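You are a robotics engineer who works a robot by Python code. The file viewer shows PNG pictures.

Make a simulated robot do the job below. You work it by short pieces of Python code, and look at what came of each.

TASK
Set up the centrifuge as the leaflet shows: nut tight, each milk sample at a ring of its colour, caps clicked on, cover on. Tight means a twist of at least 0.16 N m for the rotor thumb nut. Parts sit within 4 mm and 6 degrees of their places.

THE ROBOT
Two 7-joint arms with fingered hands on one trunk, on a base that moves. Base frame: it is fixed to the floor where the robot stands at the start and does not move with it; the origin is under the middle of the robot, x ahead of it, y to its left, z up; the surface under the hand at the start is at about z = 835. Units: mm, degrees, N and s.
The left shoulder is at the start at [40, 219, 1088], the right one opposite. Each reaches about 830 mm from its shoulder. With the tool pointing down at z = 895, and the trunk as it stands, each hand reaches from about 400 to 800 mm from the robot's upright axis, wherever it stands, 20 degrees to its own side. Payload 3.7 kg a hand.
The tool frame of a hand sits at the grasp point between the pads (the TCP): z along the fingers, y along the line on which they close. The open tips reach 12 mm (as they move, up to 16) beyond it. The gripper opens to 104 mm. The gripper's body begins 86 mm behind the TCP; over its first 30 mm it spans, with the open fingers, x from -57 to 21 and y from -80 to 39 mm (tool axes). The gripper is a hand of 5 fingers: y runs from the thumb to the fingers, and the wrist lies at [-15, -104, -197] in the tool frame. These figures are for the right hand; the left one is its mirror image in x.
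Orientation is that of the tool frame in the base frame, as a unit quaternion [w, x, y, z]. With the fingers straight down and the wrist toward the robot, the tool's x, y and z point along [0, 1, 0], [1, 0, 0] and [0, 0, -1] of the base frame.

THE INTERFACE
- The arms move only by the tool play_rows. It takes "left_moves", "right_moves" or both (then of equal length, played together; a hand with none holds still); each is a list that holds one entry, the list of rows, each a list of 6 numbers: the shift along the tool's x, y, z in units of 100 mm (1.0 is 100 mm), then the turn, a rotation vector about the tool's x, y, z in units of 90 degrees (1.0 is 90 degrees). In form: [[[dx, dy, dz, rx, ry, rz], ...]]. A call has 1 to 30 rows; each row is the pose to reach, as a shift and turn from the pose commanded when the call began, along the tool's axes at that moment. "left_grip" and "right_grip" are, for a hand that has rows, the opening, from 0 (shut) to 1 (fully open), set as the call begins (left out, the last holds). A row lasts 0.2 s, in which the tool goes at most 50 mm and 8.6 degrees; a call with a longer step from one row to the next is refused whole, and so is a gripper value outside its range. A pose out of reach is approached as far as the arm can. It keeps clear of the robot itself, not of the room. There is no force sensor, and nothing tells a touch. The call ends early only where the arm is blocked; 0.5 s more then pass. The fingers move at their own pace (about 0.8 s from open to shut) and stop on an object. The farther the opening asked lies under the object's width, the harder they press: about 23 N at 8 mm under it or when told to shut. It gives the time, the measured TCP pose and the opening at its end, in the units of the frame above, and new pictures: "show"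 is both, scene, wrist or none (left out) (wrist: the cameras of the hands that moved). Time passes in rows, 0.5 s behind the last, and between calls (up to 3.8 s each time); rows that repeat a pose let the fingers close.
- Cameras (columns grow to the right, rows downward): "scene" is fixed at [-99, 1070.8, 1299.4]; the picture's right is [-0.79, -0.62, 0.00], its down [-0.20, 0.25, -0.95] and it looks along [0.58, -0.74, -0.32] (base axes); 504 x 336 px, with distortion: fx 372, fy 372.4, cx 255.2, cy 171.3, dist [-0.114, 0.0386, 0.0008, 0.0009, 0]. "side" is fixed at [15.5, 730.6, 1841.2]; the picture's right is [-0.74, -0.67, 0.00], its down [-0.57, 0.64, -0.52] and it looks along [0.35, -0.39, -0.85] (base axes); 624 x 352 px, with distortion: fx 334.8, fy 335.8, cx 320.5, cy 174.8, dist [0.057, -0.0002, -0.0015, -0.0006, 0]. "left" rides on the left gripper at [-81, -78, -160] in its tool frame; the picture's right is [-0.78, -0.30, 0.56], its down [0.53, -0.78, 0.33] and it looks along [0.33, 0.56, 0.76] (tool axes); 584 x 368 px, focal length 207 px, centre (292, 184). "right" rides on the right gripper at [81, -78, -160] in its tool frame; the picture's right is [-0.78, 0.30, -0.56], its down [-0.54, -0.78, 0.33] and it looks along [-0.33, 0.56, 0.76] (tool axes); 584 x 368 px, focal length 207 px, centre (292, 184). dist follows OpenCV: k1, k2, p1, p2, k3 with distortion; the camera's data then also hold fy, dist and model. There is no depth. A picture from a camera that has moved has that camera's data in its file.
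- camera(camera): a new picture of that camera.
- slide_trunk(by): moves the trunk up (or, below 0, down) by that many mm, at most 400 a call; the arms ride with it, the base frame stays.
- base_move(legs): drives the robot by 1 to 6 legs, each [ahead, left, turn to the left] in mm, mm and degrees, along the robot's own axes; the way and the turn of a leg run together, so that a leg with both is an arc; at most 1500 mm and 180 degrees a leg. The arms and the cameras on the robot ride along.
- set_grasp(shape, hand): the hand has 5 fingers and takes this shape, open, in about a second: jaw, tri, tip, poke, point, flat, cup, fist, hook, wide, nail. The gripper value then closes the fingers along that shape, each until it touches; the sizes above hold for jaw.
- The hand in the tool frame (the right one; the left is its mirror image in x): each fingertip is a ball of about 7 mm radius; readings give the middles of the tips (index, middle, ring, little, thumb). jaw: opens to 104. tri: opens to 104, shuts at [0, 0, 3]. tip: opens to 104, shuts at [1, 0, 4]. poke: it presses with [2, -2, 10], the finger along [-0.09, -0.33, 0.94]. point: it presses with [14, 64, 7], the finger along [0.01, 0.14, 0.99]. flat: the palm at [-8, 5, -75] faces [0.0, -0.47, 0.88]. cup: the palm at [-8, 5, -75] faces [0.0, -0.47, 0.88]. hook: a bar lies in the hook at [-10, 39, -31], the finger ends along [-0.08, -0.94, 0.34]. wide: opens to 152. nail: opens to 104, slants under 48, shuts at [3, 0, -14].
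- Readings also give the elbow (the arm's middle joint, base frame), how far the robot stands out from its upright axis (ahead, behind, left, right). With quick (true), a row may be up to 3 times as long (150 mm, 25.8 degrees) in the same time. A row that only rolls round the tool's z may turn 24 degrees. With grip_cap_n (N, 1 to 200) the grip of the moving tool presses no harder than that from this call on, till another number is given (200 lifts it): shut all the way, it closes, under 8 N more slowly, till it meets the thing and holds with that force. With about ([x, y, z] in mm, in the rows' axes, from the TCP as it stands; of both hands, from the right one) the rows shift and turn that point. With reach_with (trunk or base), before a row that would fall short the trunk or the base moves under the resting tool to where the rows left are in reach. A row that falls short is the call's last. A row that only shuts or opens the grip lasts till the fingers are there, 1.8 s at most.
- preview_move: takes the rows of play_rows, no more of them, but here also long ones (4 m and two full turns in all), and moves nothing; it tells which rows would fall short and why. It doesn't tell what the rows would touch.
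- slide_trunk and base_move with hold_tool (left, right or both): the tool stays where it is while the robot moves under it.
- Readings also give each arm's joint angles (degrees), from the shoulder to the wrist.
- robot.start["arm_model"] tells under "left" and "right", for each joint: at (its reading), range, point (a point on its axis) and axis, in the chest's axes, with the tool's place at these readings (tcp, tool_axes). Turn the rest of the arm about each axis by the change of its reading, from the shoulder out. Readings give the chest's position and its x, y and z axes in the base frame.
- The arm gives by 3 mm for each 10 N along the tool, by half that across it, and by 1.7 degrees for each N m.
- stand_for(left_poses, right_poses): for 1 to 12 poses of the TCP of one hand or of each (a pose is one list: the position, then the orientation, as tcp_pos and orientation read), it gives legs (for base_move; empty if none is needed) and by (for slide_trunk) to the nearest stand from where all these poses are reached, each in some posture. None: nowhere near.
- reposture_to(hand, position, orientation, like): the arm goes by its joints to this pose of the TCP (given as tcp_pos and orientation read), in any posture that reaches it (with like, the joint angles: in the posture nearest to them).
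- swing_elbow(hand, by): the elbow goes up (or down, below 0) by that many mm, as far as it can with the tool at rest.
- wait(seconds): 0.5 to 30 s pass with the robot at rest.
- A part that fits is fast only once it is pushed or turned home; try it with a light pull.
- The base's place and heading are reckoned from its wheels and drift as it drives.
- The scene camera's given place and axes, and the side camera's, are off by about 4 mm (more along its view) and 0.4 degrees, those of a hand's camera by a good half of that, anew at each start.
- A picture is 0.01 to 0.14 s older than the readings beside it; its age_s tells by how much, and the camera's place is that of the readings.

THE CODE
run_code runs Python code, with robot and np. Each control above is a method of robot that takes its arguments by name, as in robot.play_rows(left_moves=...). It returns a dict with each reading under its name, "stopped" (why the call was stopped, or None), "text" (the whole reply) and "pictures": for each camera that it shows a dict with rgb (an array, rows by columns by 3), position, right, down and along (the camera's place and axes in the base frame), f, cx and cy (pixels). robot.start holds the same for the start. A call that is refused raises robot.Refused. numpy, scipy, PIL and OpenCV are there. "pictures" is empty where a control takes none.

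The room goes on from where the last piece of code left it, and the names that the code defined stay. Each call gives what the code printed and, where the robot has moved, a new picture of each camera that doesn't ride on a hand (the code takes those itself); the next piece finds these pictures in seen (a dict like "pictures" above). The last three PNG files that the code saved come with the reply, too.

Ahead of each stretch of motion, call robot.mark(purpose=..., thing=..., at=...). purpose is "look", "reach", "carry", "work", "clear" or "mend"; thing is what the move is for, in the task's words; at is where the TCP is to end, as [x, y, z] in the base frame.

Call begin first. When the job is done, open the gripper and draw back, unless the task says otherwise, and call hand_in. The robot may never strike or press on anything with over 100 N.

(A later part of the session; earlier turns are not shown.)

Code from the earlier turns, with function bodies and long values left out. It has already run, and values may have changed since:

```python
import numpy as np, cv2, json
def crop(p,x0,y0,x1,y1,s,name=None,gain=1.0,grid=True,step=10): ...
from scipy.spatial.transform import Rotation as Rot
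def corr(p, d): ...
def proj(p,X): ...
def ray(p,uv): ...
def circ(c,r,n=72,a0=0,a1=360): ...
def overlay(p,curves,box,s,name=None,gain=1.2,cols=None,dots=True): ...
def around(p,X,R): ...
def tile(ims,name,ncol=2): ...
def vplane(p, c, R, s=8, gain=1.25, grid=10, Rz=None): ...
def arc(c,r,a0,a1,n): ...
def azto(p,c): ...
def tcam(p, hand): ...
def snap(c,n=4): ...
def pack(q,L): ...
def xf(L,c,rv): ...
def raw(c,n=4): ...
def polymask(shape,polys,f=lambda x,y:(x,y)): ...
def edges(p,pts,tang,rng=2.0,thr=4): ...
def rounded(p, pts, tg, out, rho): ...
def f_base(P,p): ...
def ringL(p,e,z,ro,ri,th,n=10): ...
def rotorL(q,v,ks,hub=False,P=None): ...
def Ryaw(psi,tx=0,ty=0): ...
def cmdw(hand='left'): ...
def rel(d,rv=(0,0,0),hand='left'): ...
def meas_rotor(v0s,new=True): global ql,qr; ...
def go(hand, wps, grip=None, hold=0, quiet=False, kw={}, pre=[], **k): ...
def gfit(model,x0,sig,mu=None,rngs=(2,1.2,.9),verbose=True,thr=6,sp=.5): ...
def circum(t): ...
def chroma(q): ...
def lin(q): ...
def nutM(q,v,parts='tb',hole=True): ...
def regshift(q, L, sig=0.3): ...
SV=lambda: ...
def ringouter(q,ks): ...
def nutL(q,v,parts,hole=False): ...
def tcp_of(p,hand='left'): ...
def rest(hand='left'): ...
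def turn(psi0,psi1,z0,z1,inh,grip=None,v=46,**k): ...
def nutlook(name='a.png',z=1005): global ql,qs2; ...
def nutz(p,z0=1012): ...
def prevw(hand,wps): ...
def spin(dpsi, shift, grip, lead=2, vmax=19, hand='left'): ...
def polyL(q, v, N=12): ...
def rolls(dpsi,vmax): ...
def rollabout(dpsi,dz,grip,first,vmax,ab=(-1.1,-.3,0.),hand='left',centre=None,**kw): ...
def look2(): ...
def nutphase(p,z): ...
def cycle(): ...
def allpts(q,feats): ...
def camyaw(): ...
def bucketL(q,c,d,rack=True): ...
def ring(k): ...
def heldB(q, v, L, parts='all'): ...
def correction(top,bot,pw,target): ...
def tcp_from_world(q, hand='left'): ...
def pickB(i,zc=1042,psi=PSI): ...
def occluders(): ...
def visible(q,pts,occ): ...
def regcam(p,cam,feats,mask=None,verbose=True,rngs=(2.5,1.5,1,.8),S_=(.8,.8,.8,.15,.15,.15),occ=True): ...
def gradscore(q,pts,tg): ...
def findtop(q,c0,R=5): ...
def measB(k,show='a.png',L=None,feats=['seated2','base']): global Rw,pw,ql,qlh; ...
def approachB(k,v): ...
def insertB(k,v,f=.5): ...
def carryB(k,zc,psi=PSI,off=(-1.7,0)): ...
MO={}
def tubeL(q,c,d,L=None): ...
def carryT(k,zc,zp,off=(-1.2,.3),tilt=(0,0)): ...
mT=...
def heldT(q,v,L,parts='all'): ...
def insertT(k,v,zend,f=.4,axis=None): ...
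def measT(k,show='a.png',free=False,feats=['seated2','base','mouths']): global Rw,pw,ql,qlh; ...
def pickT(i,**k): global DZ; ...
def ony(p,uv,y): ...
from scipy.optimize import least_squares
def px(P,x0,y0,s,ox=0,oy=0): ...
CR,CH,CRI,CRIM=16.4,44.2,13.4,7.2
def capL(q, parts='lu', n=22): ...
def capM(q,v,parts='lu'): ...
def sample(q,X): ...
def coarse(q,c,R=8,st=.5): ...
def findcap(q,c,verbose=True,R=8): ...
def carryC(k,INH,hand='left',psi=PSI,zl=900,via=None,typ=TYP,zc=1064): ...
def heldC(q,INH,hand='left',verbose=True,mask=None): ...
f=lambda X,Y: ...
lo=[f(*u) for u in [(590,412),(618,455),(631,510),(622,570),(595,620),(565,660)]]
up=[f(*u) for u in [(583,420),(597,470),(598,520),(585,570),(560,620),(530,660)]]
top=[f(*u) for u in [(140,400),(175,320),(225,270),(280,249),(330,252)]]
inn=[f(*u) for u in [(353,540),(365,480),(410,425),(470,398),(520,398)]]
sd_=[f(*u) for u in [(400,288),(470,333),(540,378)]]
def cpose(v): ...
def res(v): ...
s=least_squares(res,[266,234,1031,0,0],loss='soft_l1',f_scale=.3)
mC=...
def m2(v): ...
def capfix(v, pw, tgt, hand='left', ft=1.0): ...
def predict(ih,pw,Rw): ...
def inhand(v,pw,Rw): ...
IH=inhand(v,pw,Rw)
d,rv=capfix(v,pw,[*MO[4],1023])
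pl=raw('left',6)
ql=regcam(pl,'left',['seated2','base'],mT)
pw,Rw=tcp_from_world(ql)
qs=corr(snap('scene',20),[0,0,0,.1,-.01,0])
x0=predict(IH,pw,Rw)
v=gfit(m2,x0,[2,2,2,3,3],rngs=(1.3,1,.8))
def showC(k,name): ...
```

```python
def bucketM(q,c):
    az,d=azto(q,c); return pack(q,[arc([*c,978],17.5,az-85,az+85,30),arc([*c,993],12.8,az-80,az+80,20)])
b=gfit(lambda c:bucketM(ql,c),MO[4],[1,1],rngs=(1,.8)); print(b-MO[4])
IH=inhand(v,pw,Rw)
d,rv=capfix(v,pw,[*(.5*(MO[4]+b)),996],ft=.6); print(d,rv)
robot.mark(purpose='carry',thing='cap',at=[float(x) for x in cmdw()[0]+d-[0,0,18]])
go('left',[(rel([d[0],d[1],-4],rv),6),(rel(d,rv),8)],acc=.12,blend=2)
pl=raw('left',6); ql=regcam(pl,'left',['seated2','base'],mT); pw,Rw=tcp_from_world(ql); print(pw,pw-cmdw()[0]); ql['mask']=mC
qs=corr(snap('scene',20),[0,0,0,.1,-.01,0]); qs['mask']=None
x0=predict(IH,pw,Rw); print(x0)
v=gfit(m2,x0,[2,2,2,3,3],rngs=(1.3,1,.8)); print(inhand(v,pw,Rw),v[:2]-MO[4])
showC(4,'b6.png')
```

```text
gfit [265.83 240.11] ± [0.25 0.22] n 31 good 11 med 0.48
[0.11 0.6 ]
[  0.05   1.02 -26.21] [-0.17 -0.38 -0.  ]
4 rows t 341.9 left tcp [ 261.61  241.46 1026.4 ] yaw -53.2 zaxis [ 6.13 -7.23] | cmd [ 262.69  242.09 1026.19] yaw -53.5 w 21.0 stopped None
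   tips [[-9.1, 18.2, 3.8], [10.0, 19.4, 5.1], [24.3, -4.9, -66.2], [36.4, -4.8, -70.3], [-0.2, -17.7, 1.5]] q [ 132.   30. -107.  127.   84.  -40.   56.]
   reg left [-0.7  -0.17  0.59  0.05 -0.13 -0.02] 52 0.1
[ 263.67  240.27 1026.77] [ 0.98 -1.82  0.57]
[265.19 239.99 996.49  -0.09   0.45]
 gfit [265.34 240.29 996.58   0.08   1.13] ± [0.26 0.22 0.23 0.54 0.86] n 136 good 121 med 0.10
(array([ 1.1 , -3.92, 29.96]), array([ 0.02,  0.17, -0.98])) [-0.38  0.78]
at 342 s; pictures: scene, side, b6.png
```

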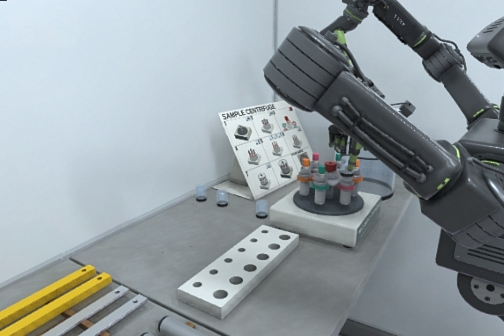

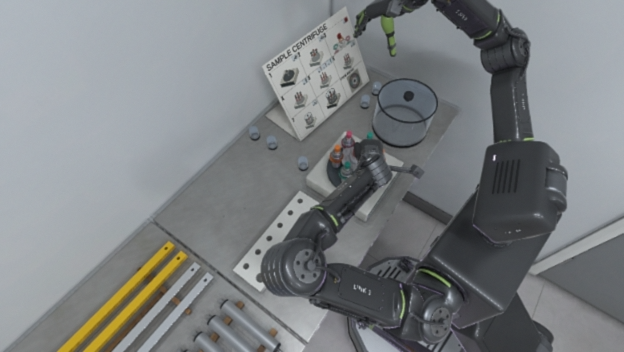

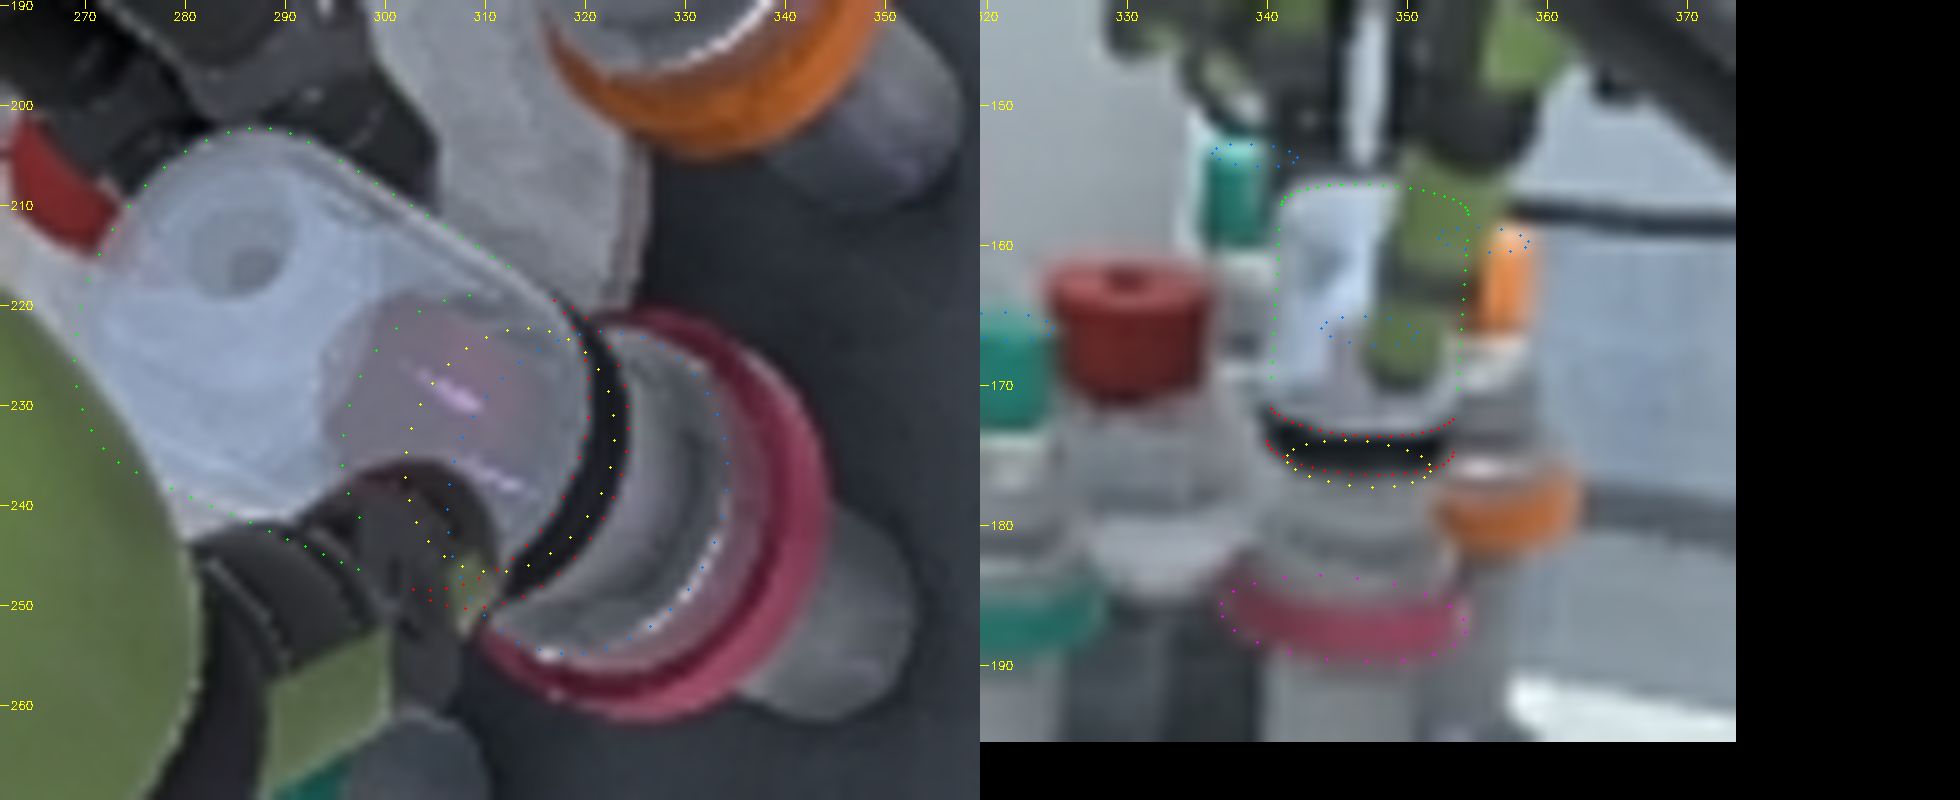

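```python
IH=inhand(v,pw,Rw)
d,rv=capfix(v,pw,[*(.5*(MO[4]+b)),989.5],ft=.4); print(d,rv)
robot.mark(purpose='work',thing='cap',at=[float(x) for x in cmdw()[0]+d-[0,0,12]])
go('left',[(rel([d[0],d[1],-1.5],rv),3),(rel(d,rv),3)],acc=.1,blend=1)
def look(k,name=None,fit=True):
    global ql,pw,Rw,qs,v
    pl=raw('left',6); ql=regcam(pl,'left',['seated2','base'],mT); pw,Rw=tcp_from_world(ql); print('   tcp-cmd',pw-cmdw()[0]); ql['mask']=mC
    qs=corr(snap('scene',16),[0,0,0,.1,-.01,0]); qs['mask']=None
    x0=predict(IH,pw,Rw); print('   pred',x0)
    v=gfit(m2,x0,[2,2,2,3,3],rngs=(1.3,1,.8)); print('   ',inhand(v,pw,Rw),v[:2]-MO[k])
    if name: showC(k,name)
look(4,'b7.png')
```

```text
[ 0.2  -0.46 -7.09] [-0.03 -0.45 -0.  ]
3 rows t 342.7 left tcp [ 262.61  240.66 1022.4 ] yaw -53.4 zaxis [ 6.52 -6.98] | cmd [ 262.88  241.62 1019.1 ] yaw -53.5 w 21.1 stopped None
   tips [[-9.1, 18.2, 3.8], [10.0, 19.4, 5.1], [24.3, -4.9, -66.2], [36.4, -4.8, -70.3], [-0.2, -17.7, 1.5]] q [ 133.   30. -108.  127.   83.  -40.   57.]
   reg left [ 0.03 -0.    0.75  0.02 -0.01 -0.01] 51 0.12
   tcp-cmd [ 1.94 -1.7   4.42]
   pred [266.84 240.02 993.36   0.23   0.48]
 gfit [266.12 239.72 993.74  -0.25   2.17] ± [0.27 0.23 0.24 0.54 0.93] n 133 good 122 med 0.10
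    (array([ 0.34, -4.04, 29.53]), array([ 0.05,  0.19, -0.98])) [0.39 0.21]
at 343 s; pictures: scene, side, b7.png
```

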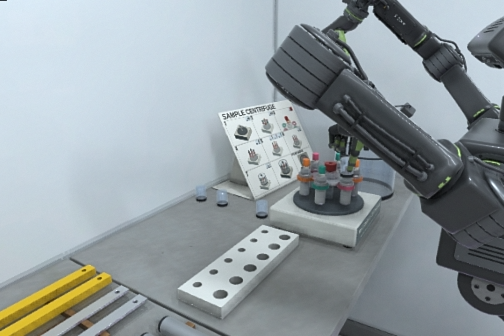

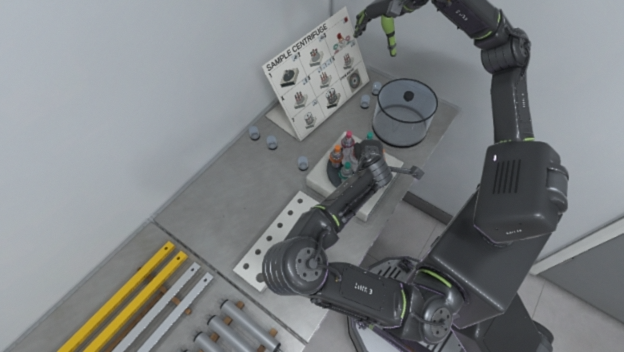

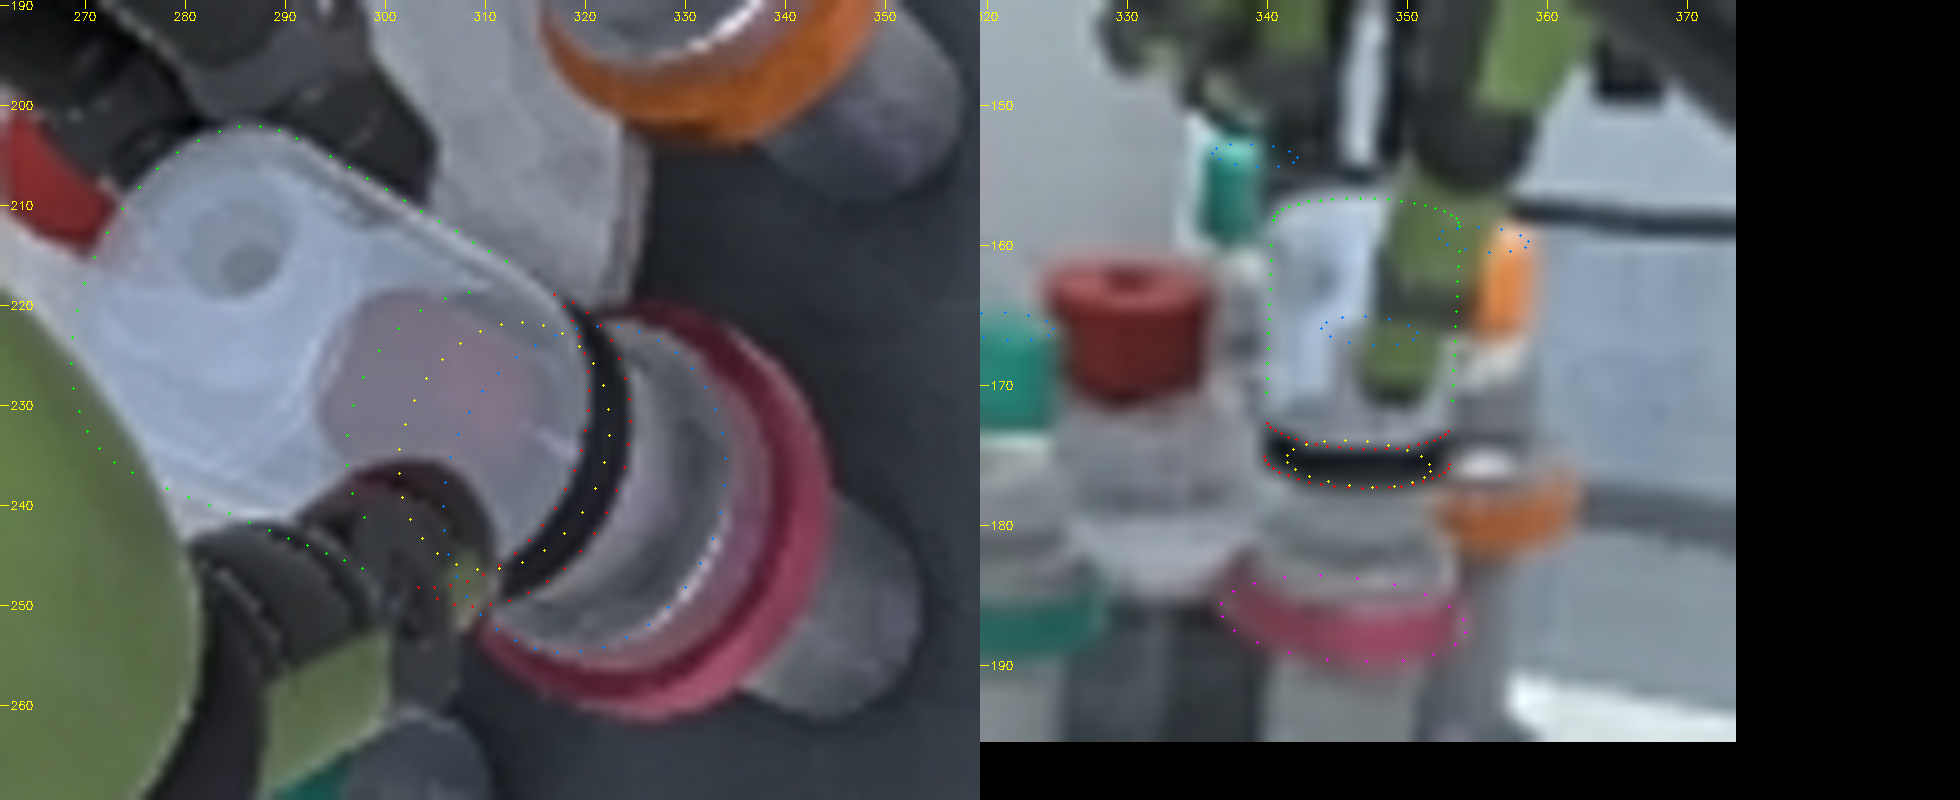

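```python
pl=raw('left',24); ql=regcam(pl,'left',['seated2','base'],mT); ql['mask']=mC
qs=corr(snap('scene',40),[0,0,0,.1,-.01,0]); qs['mask']=None
def polar(q,c,z,r0,r1,a0,a1,s=40):
    rr=np.arange(r0,r1,1/s); aa=np.radians(np.linspace(a0,a1,1500))
    X=np.stack([c[0]+rr[:,None]*np.cos(aa),c[1]+rr[:,None]*np.sin(aa),np.full((len(rr),len(aa)),float(z))],-1)
    uv=proj(q,X).astype(np.float32); im=cv2.remap(q['rgb'],uv[...,0],uv[...,1],cv2.INTER_CUBIC)
    im=np.ascontiguousarray(np.clip(im*1.6,0,255).astype(np.uint8))
    for r in range(int(np.ceil(r0)),int(r1)+1):
        Y=int((r-r0)*s); cv2.putText(im,str(r),(2,Y+4),0,.45,(255,255,0),1)
        for X_ in range(40,1500,60): cv2.circle(im,(X_,Y),1,(255,255,0),-1)
    for a in range(int(np.ceil(a0/30)*30),int(a1),30): cv2.putText(im,str(a),(int((a-a0)/(a1-a0)*1500)-10,14),0,.45,(0,255,255),1)
    return im
az,dd=azto(ql,MO[4]); print(az,dd,ql['position'])
tile([polar(ql,MO[4],978,13,21,az-130,az+130),polar(ql,MO[4],970.2,14,24,az-130,az+130),polar(ql,MO[4],993.5,12,19,az-130,az+130)],'c1.png',1)
tile([vplane(qs,[*MO[4],985],32,s=14,gain=1.3,grid=5),crop(ql,300,215,350,265,18,None,1.6)],'c2.png')
```

```text
reg left [ 0.04  0.01  0.73  0.03 -0.   -0.01] 51 0.14
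166.42241842691485 134.21650650397143 [ 135.26  271.02 1166.03]
at 343 s; pictures: c1.png, c2.png
```

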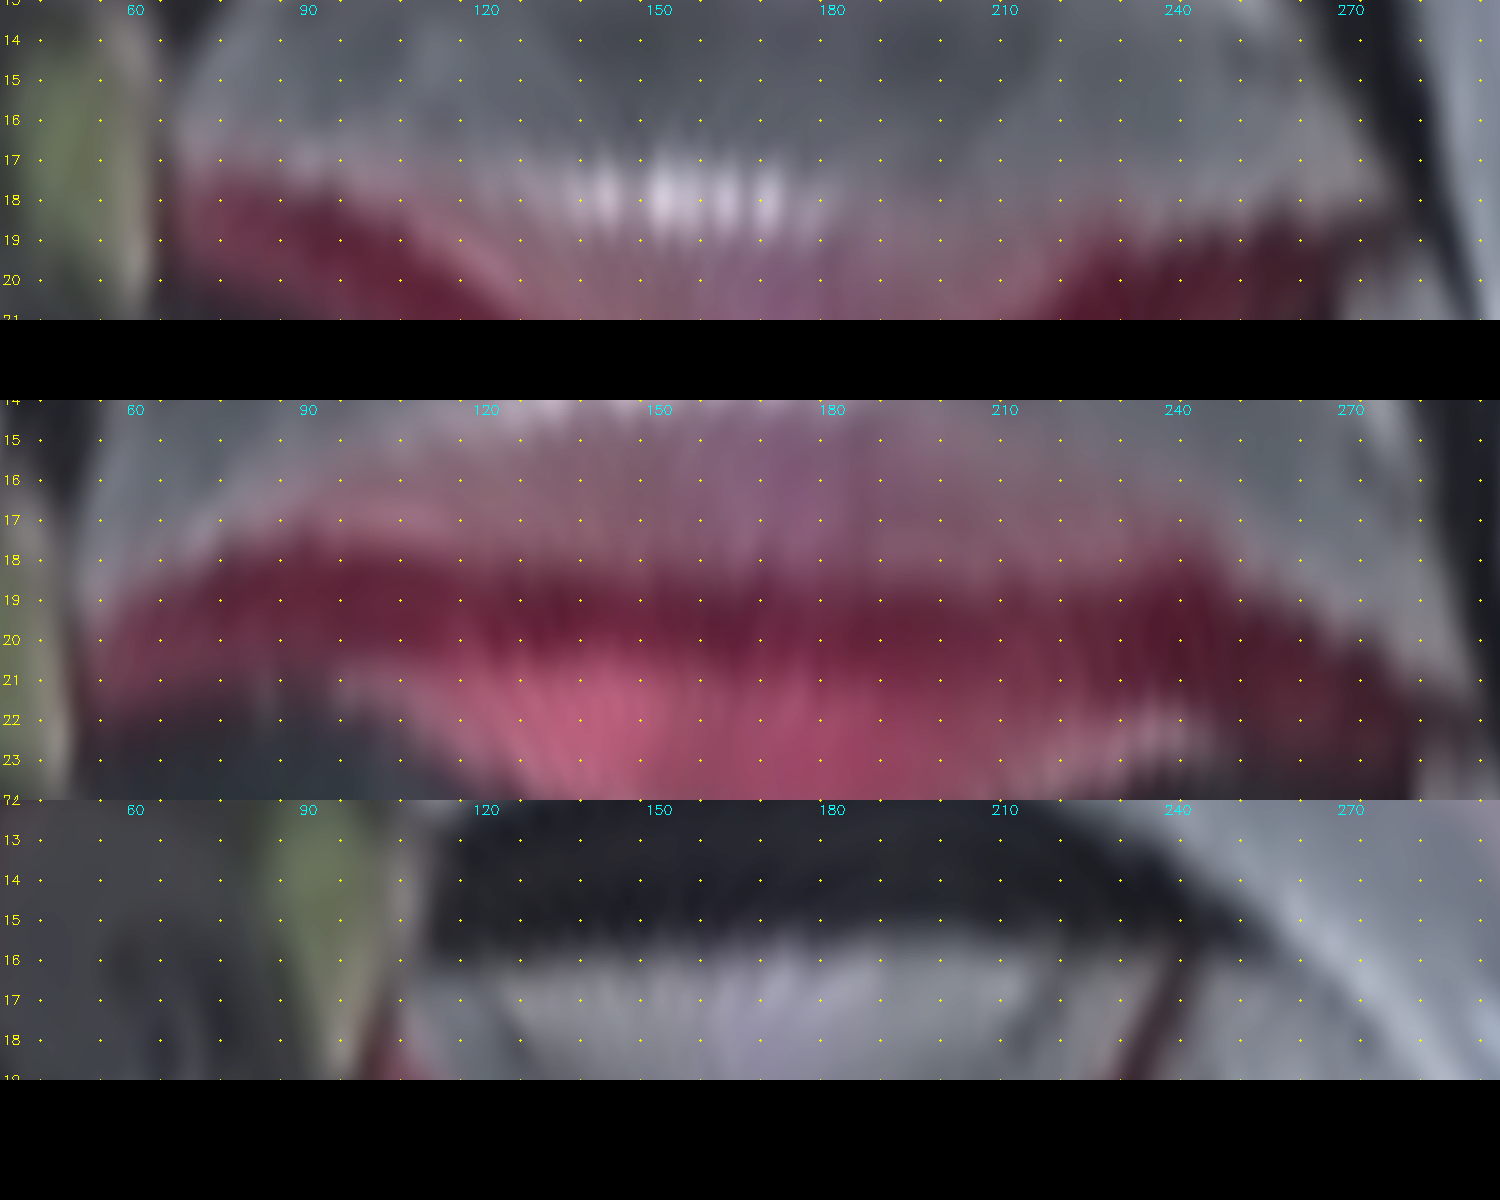

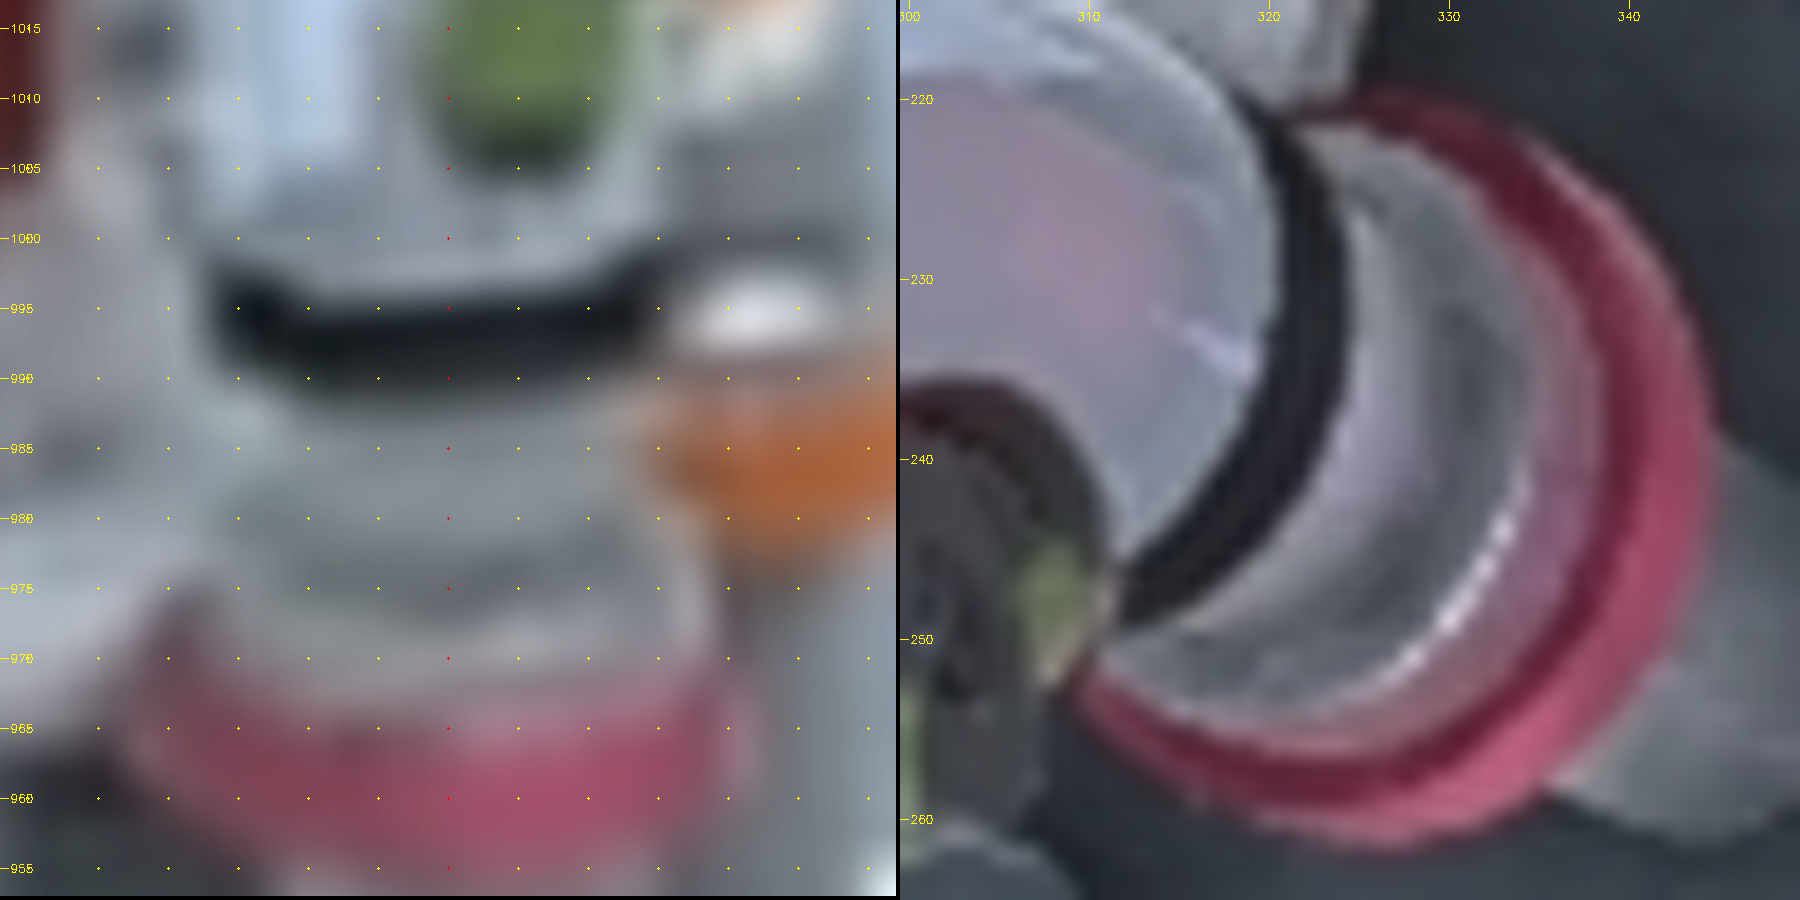

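```python
v=gfit(m2,v,[2,2,2,3,3],rngs=(1,.8)); IH=inhand(v,pw,Rw)
go('left',[(rel([-.3,-.15,2.0]),2),(rel([-1.6,-1.1,2.2],[0,-.8,0]),1.),(rel([-1.6,-1.1,-.5],[0,-.8,0]),2)],acc=.1,blend=.3)
look(4,'c3.png')
az,dd=azto(ql,MO[4])
tile([polar(ql,MO[4],978,13,21,az-130,az+130),polar(ql,MO[4],970.2,14,24,az-130,az+130),polar(ql,MO[4],v[2],12,19,az-130,az+130)],'c4.png',1)
```

```text
gfit [266.06 239.74 993.74  -0.23   2.33] ± [0.27 0.23 0.24 0.54 0.93] n 133 good 123 med 0.10
7 rows t 344.4 left tcp [ 261.11  239.76 1024.  ] yaw -53.5 zaxis [ 7.6  -7.34] | cmd [ 261.28  240.52 1018.6 ] yaw -53.7 w 21.1 stopped None
   tips [[-9.1, 18.2, 3.8], [8.6, 21.0, 4.8], [24.3, -4.9, -66.2], [36.4, -4.8, -70.3], [1.4, -18.0, 2.3]] q [ 133.   29. -108.  128.   80.  -40.   60.]
   reg left [ 0.5   0.01  0.74  0.04  0.04 -0.04] 44 0.14
   tcp-cmd [ 1.93 -2.29  4.56]
   pred [264.91 237.85 993.4   -0.62   1.45]
 gfit [265.51 238.51 993.53   0.58   2.16] ± [0.28 0.24 0.23 0.56 0.94] n 133 good 119 med 0.11
    (array([ 1.19, -4.24, 29.39]), array([ 0.05,  0.21, -0.98])) [-0.22 -0.99]
at 344 s; pictures: scene, side, c3.png, c4.png
```

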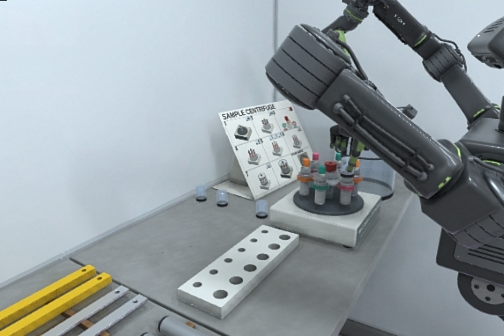

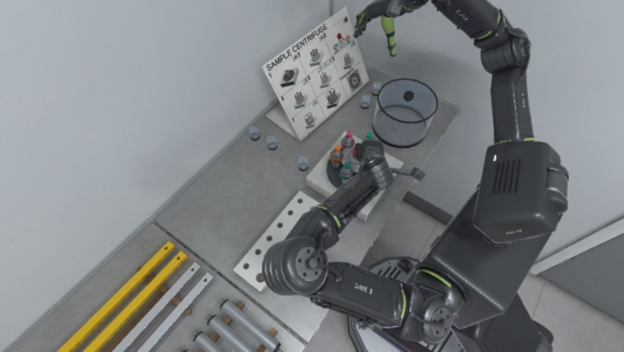

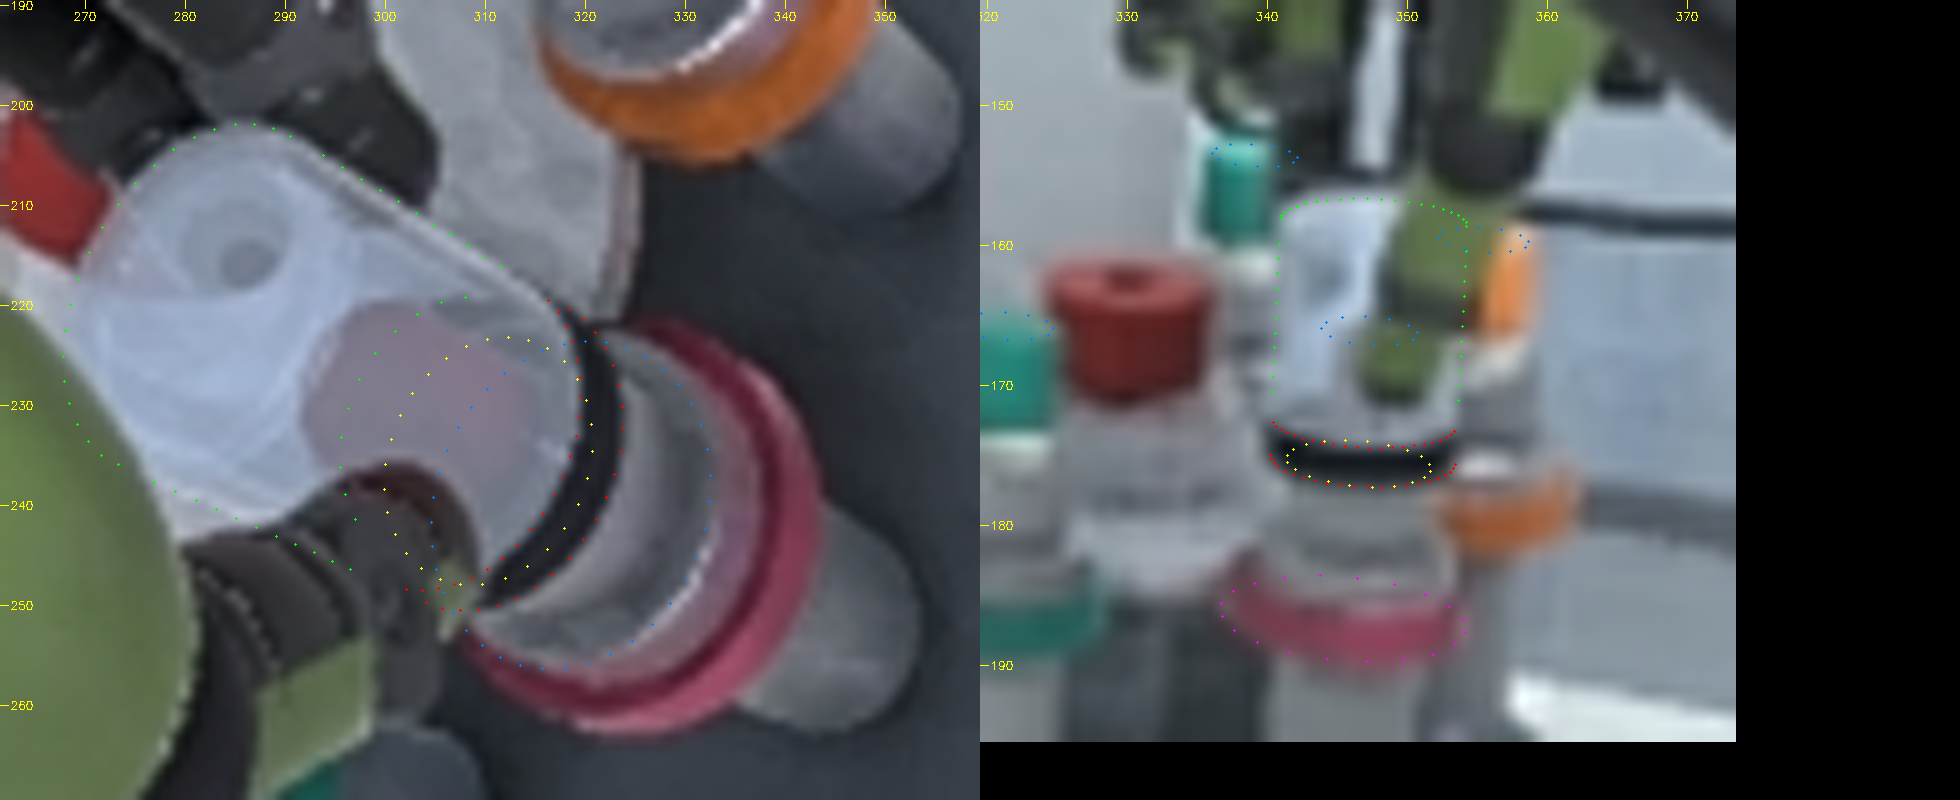

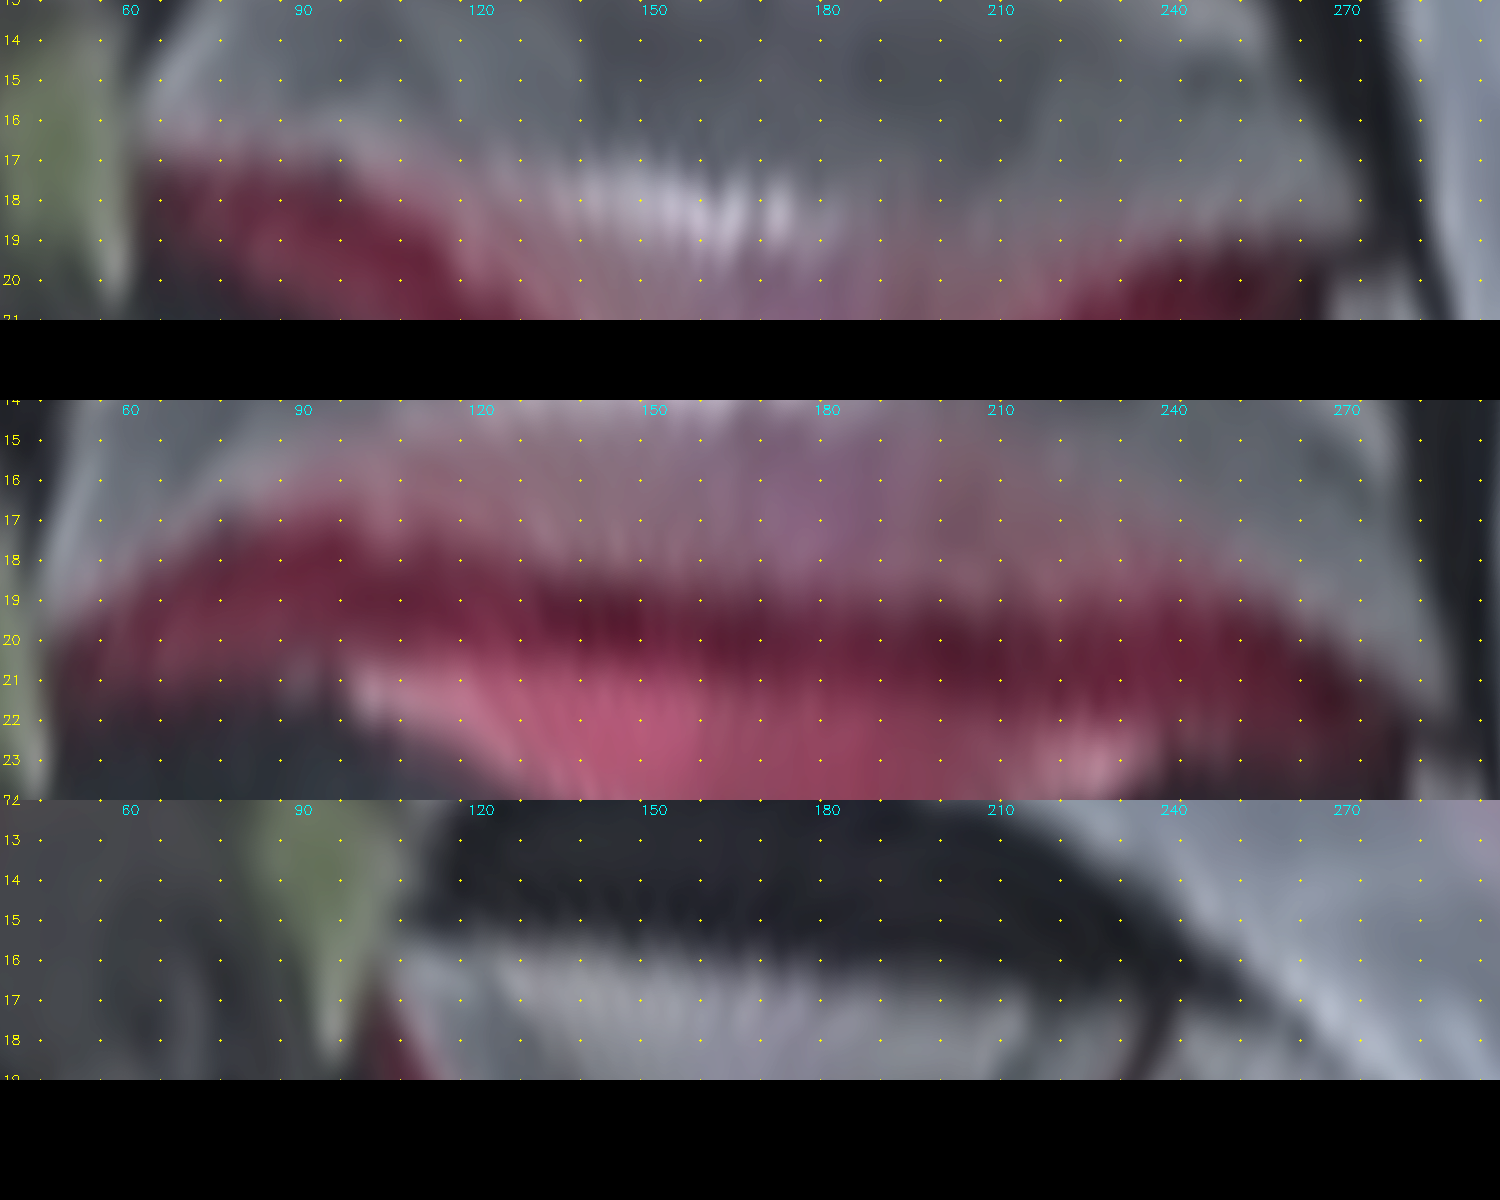

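```python
IH=inhand(v,pw,Rw)
go('left',[(rel([0,0,5.2]),3),(rel([-.5,0,5.6],[-.3,-1.5,0]),2)],acc=.1,blend=.3)
look(4,None)
def pol(k,name,zc=None):
    az,dd=azto(ql,MO[k]); print('az',az)
    a=np.vstack([polar(ql,MO[k],978,15,21,az-130,az+130),polar(ql,MO[k],970.2,15,22,az-130,az+130),polar(ql,MO[k],v[2] if zc is None else zc,13,19,az-130,az+130)])
    b=np.hstack([vplane(qs,[*MO[k],985],26,s=14,gain=1.3,grid=5),crop(ql,300,212,352,264,14,None,1.6)])
    tile([a,b],name,1)
pol(4,'c5.png')
```

```text
7 rows t 346.1 left tcp [ 260.11  240.26 1024.7 ] yaw -53.7 zaxis [ 8.74 -7.2 ] | cmd [ 260.78  240.52 1024.2 ] yaw -53.9 w 21.1 stopped None
   tips [[-9.1, 18.2, 3.8], [9.2, 20.0, 5.1], [24.3, -4.9, -66.2], [36.4, -4.8, -70.3], [1.0, -18.1, 2.0]] q [ 133.   30. -108.  129.   79.  -40.   60.]
   reg left [-0.32 -0.05  1.05  0.09 -0.06  0.03] 49 0.19
   tcp-cmd [ 1.69 -1.41  0.66]
   pred [265.4  239.44 995.29   0.69   0.95]
 gfit [265.38 238.93 994.91  -0.16  -0.05] ± [0.29 0.23 0.24 0.57 0.95] n 136 good 118 med 0.20
    (array([ 0.85, -3.92, 29.83]), array([ 0.05,  0.19, -0.98])) [-0.34 -0.58]
az 167.10762788252651
at 346 s; pictures: scene, side, c5.png
```

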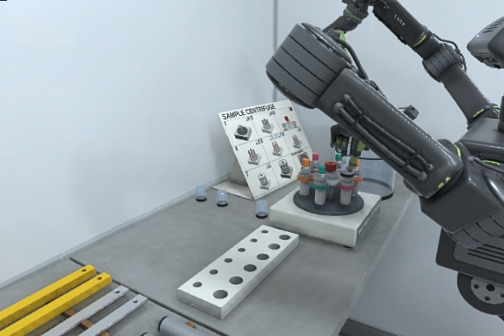

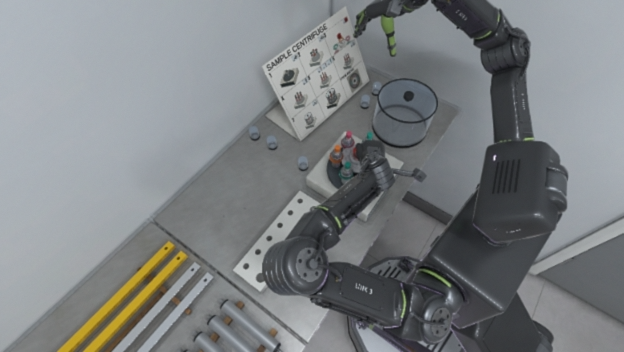

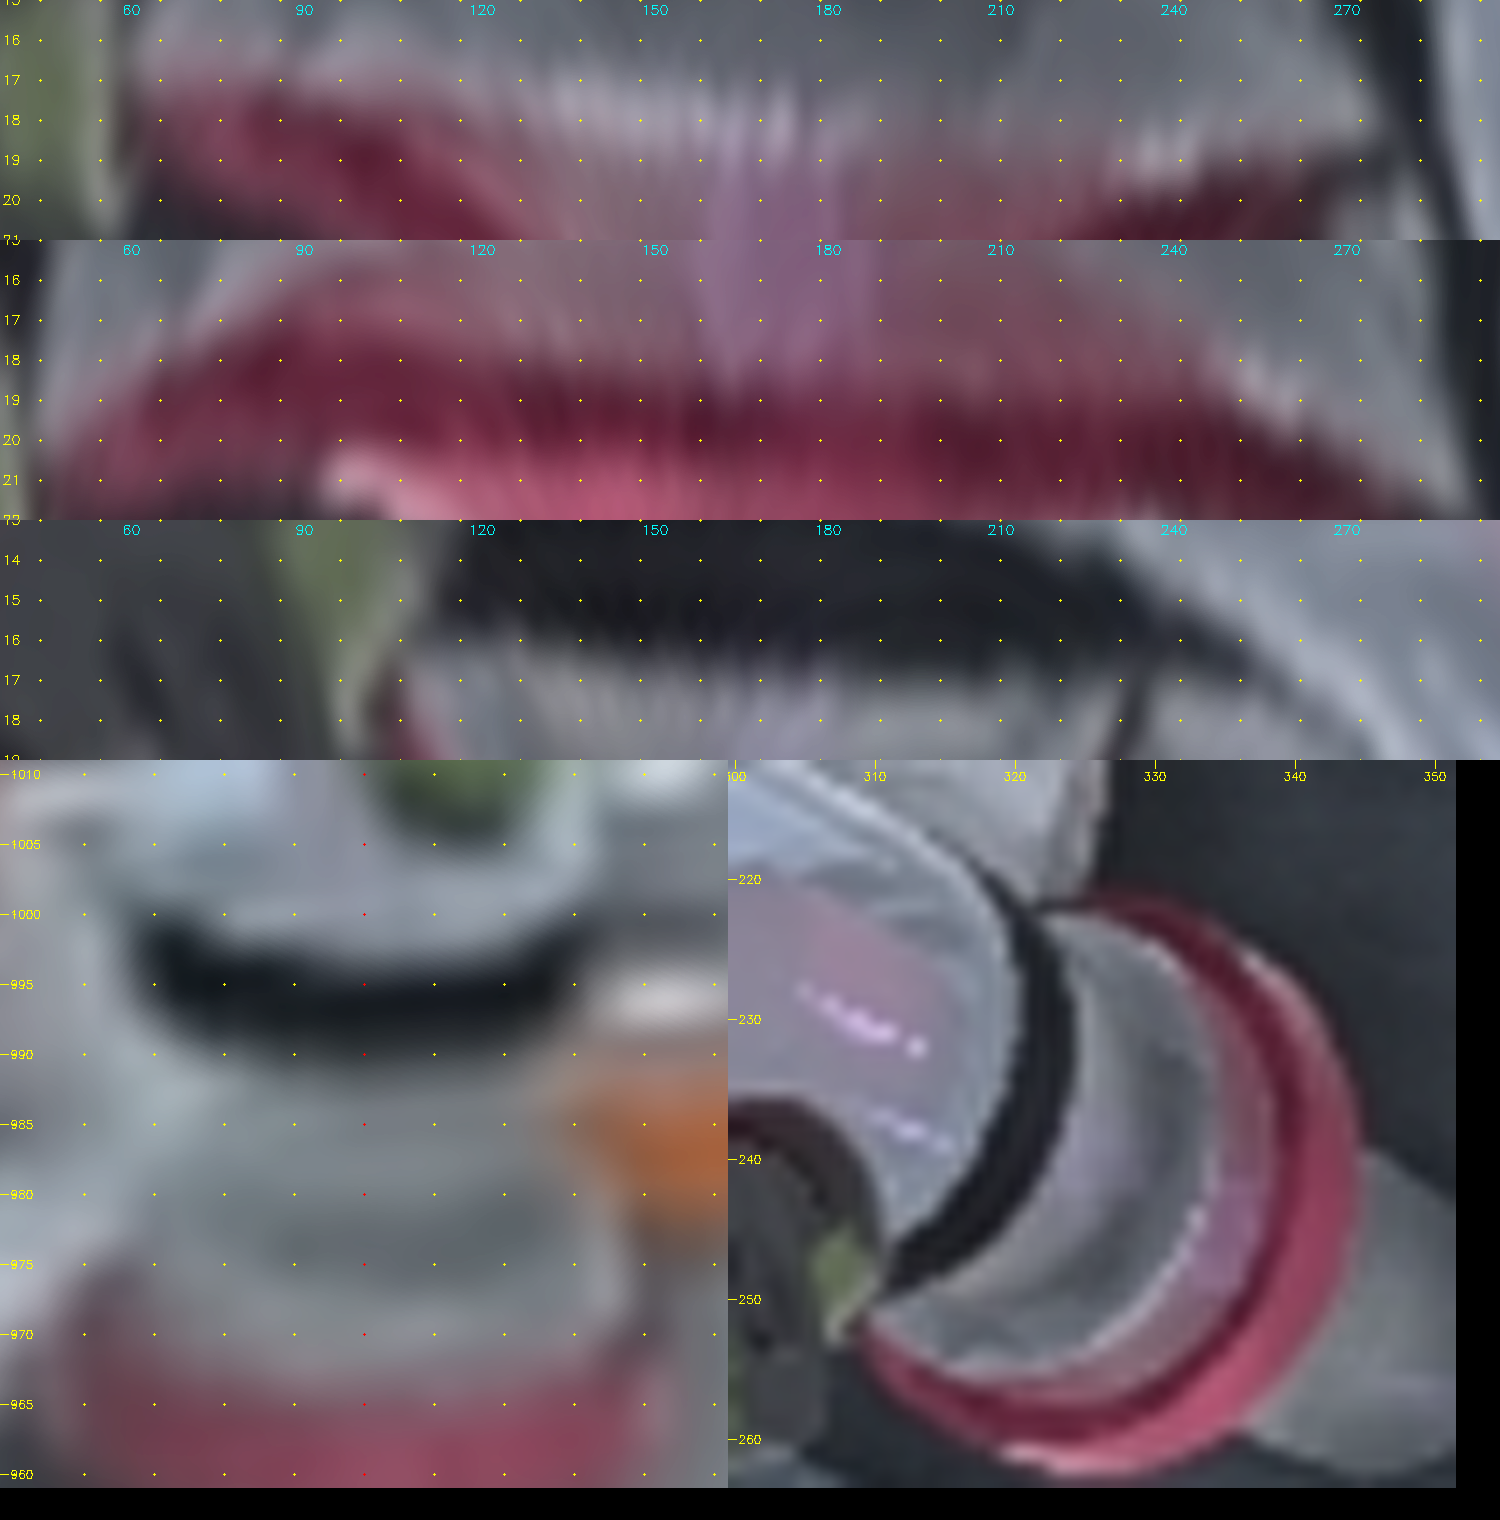

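```python
IH=inhand(v,pw,Rw)
go('left',[(rel([-1.2,-.1,0]),1.2),(rel([-1.2,-.1,-4.5]),2)],acc=.1,blend=0)
look(4,None); pol(4,'c6.png')
```

```text
4 rows t 347.2 left tcp [ 261.31  240.46 1023.8 ] yaw -53.8 zaxis [ 8.66 -7.35] | cmd [ 259.58  240.42 1019.7 ] yaw -53.9 w 21.1 stopped None
   tips [[-9.1, 18.2, 3.8], [9.0, 20.6, 5.1], [24.3, -4.9, -66.2], [36.4, -4.8, -70.3], [1.0, -18.1, 2.0]] q [ 133.   30. -108.  129.   78.  -40.   61.]
   reg left [ 0.08 -0.21  0.47  0.07 -0.03 -0.04] 42 0.16
   tcp-cmd [ 3.19 -0.7   2.94]
   pred [265.7  239.43 992.69  -0.35  -0.09]
 gfit [263.79 238.71 993.88  -2.55   2.73] ± [0.3  0.22 0.23 0.52 0.96] n 136 good 118 med 0.11
    (array([-1.06, -4.22, 28.46]), array([ 0.11,  0.19, -0.98])) [-1.94 -0.8 ]
az 166.67926361239728
at 347 s; pictures: scene, side, c6.png
```

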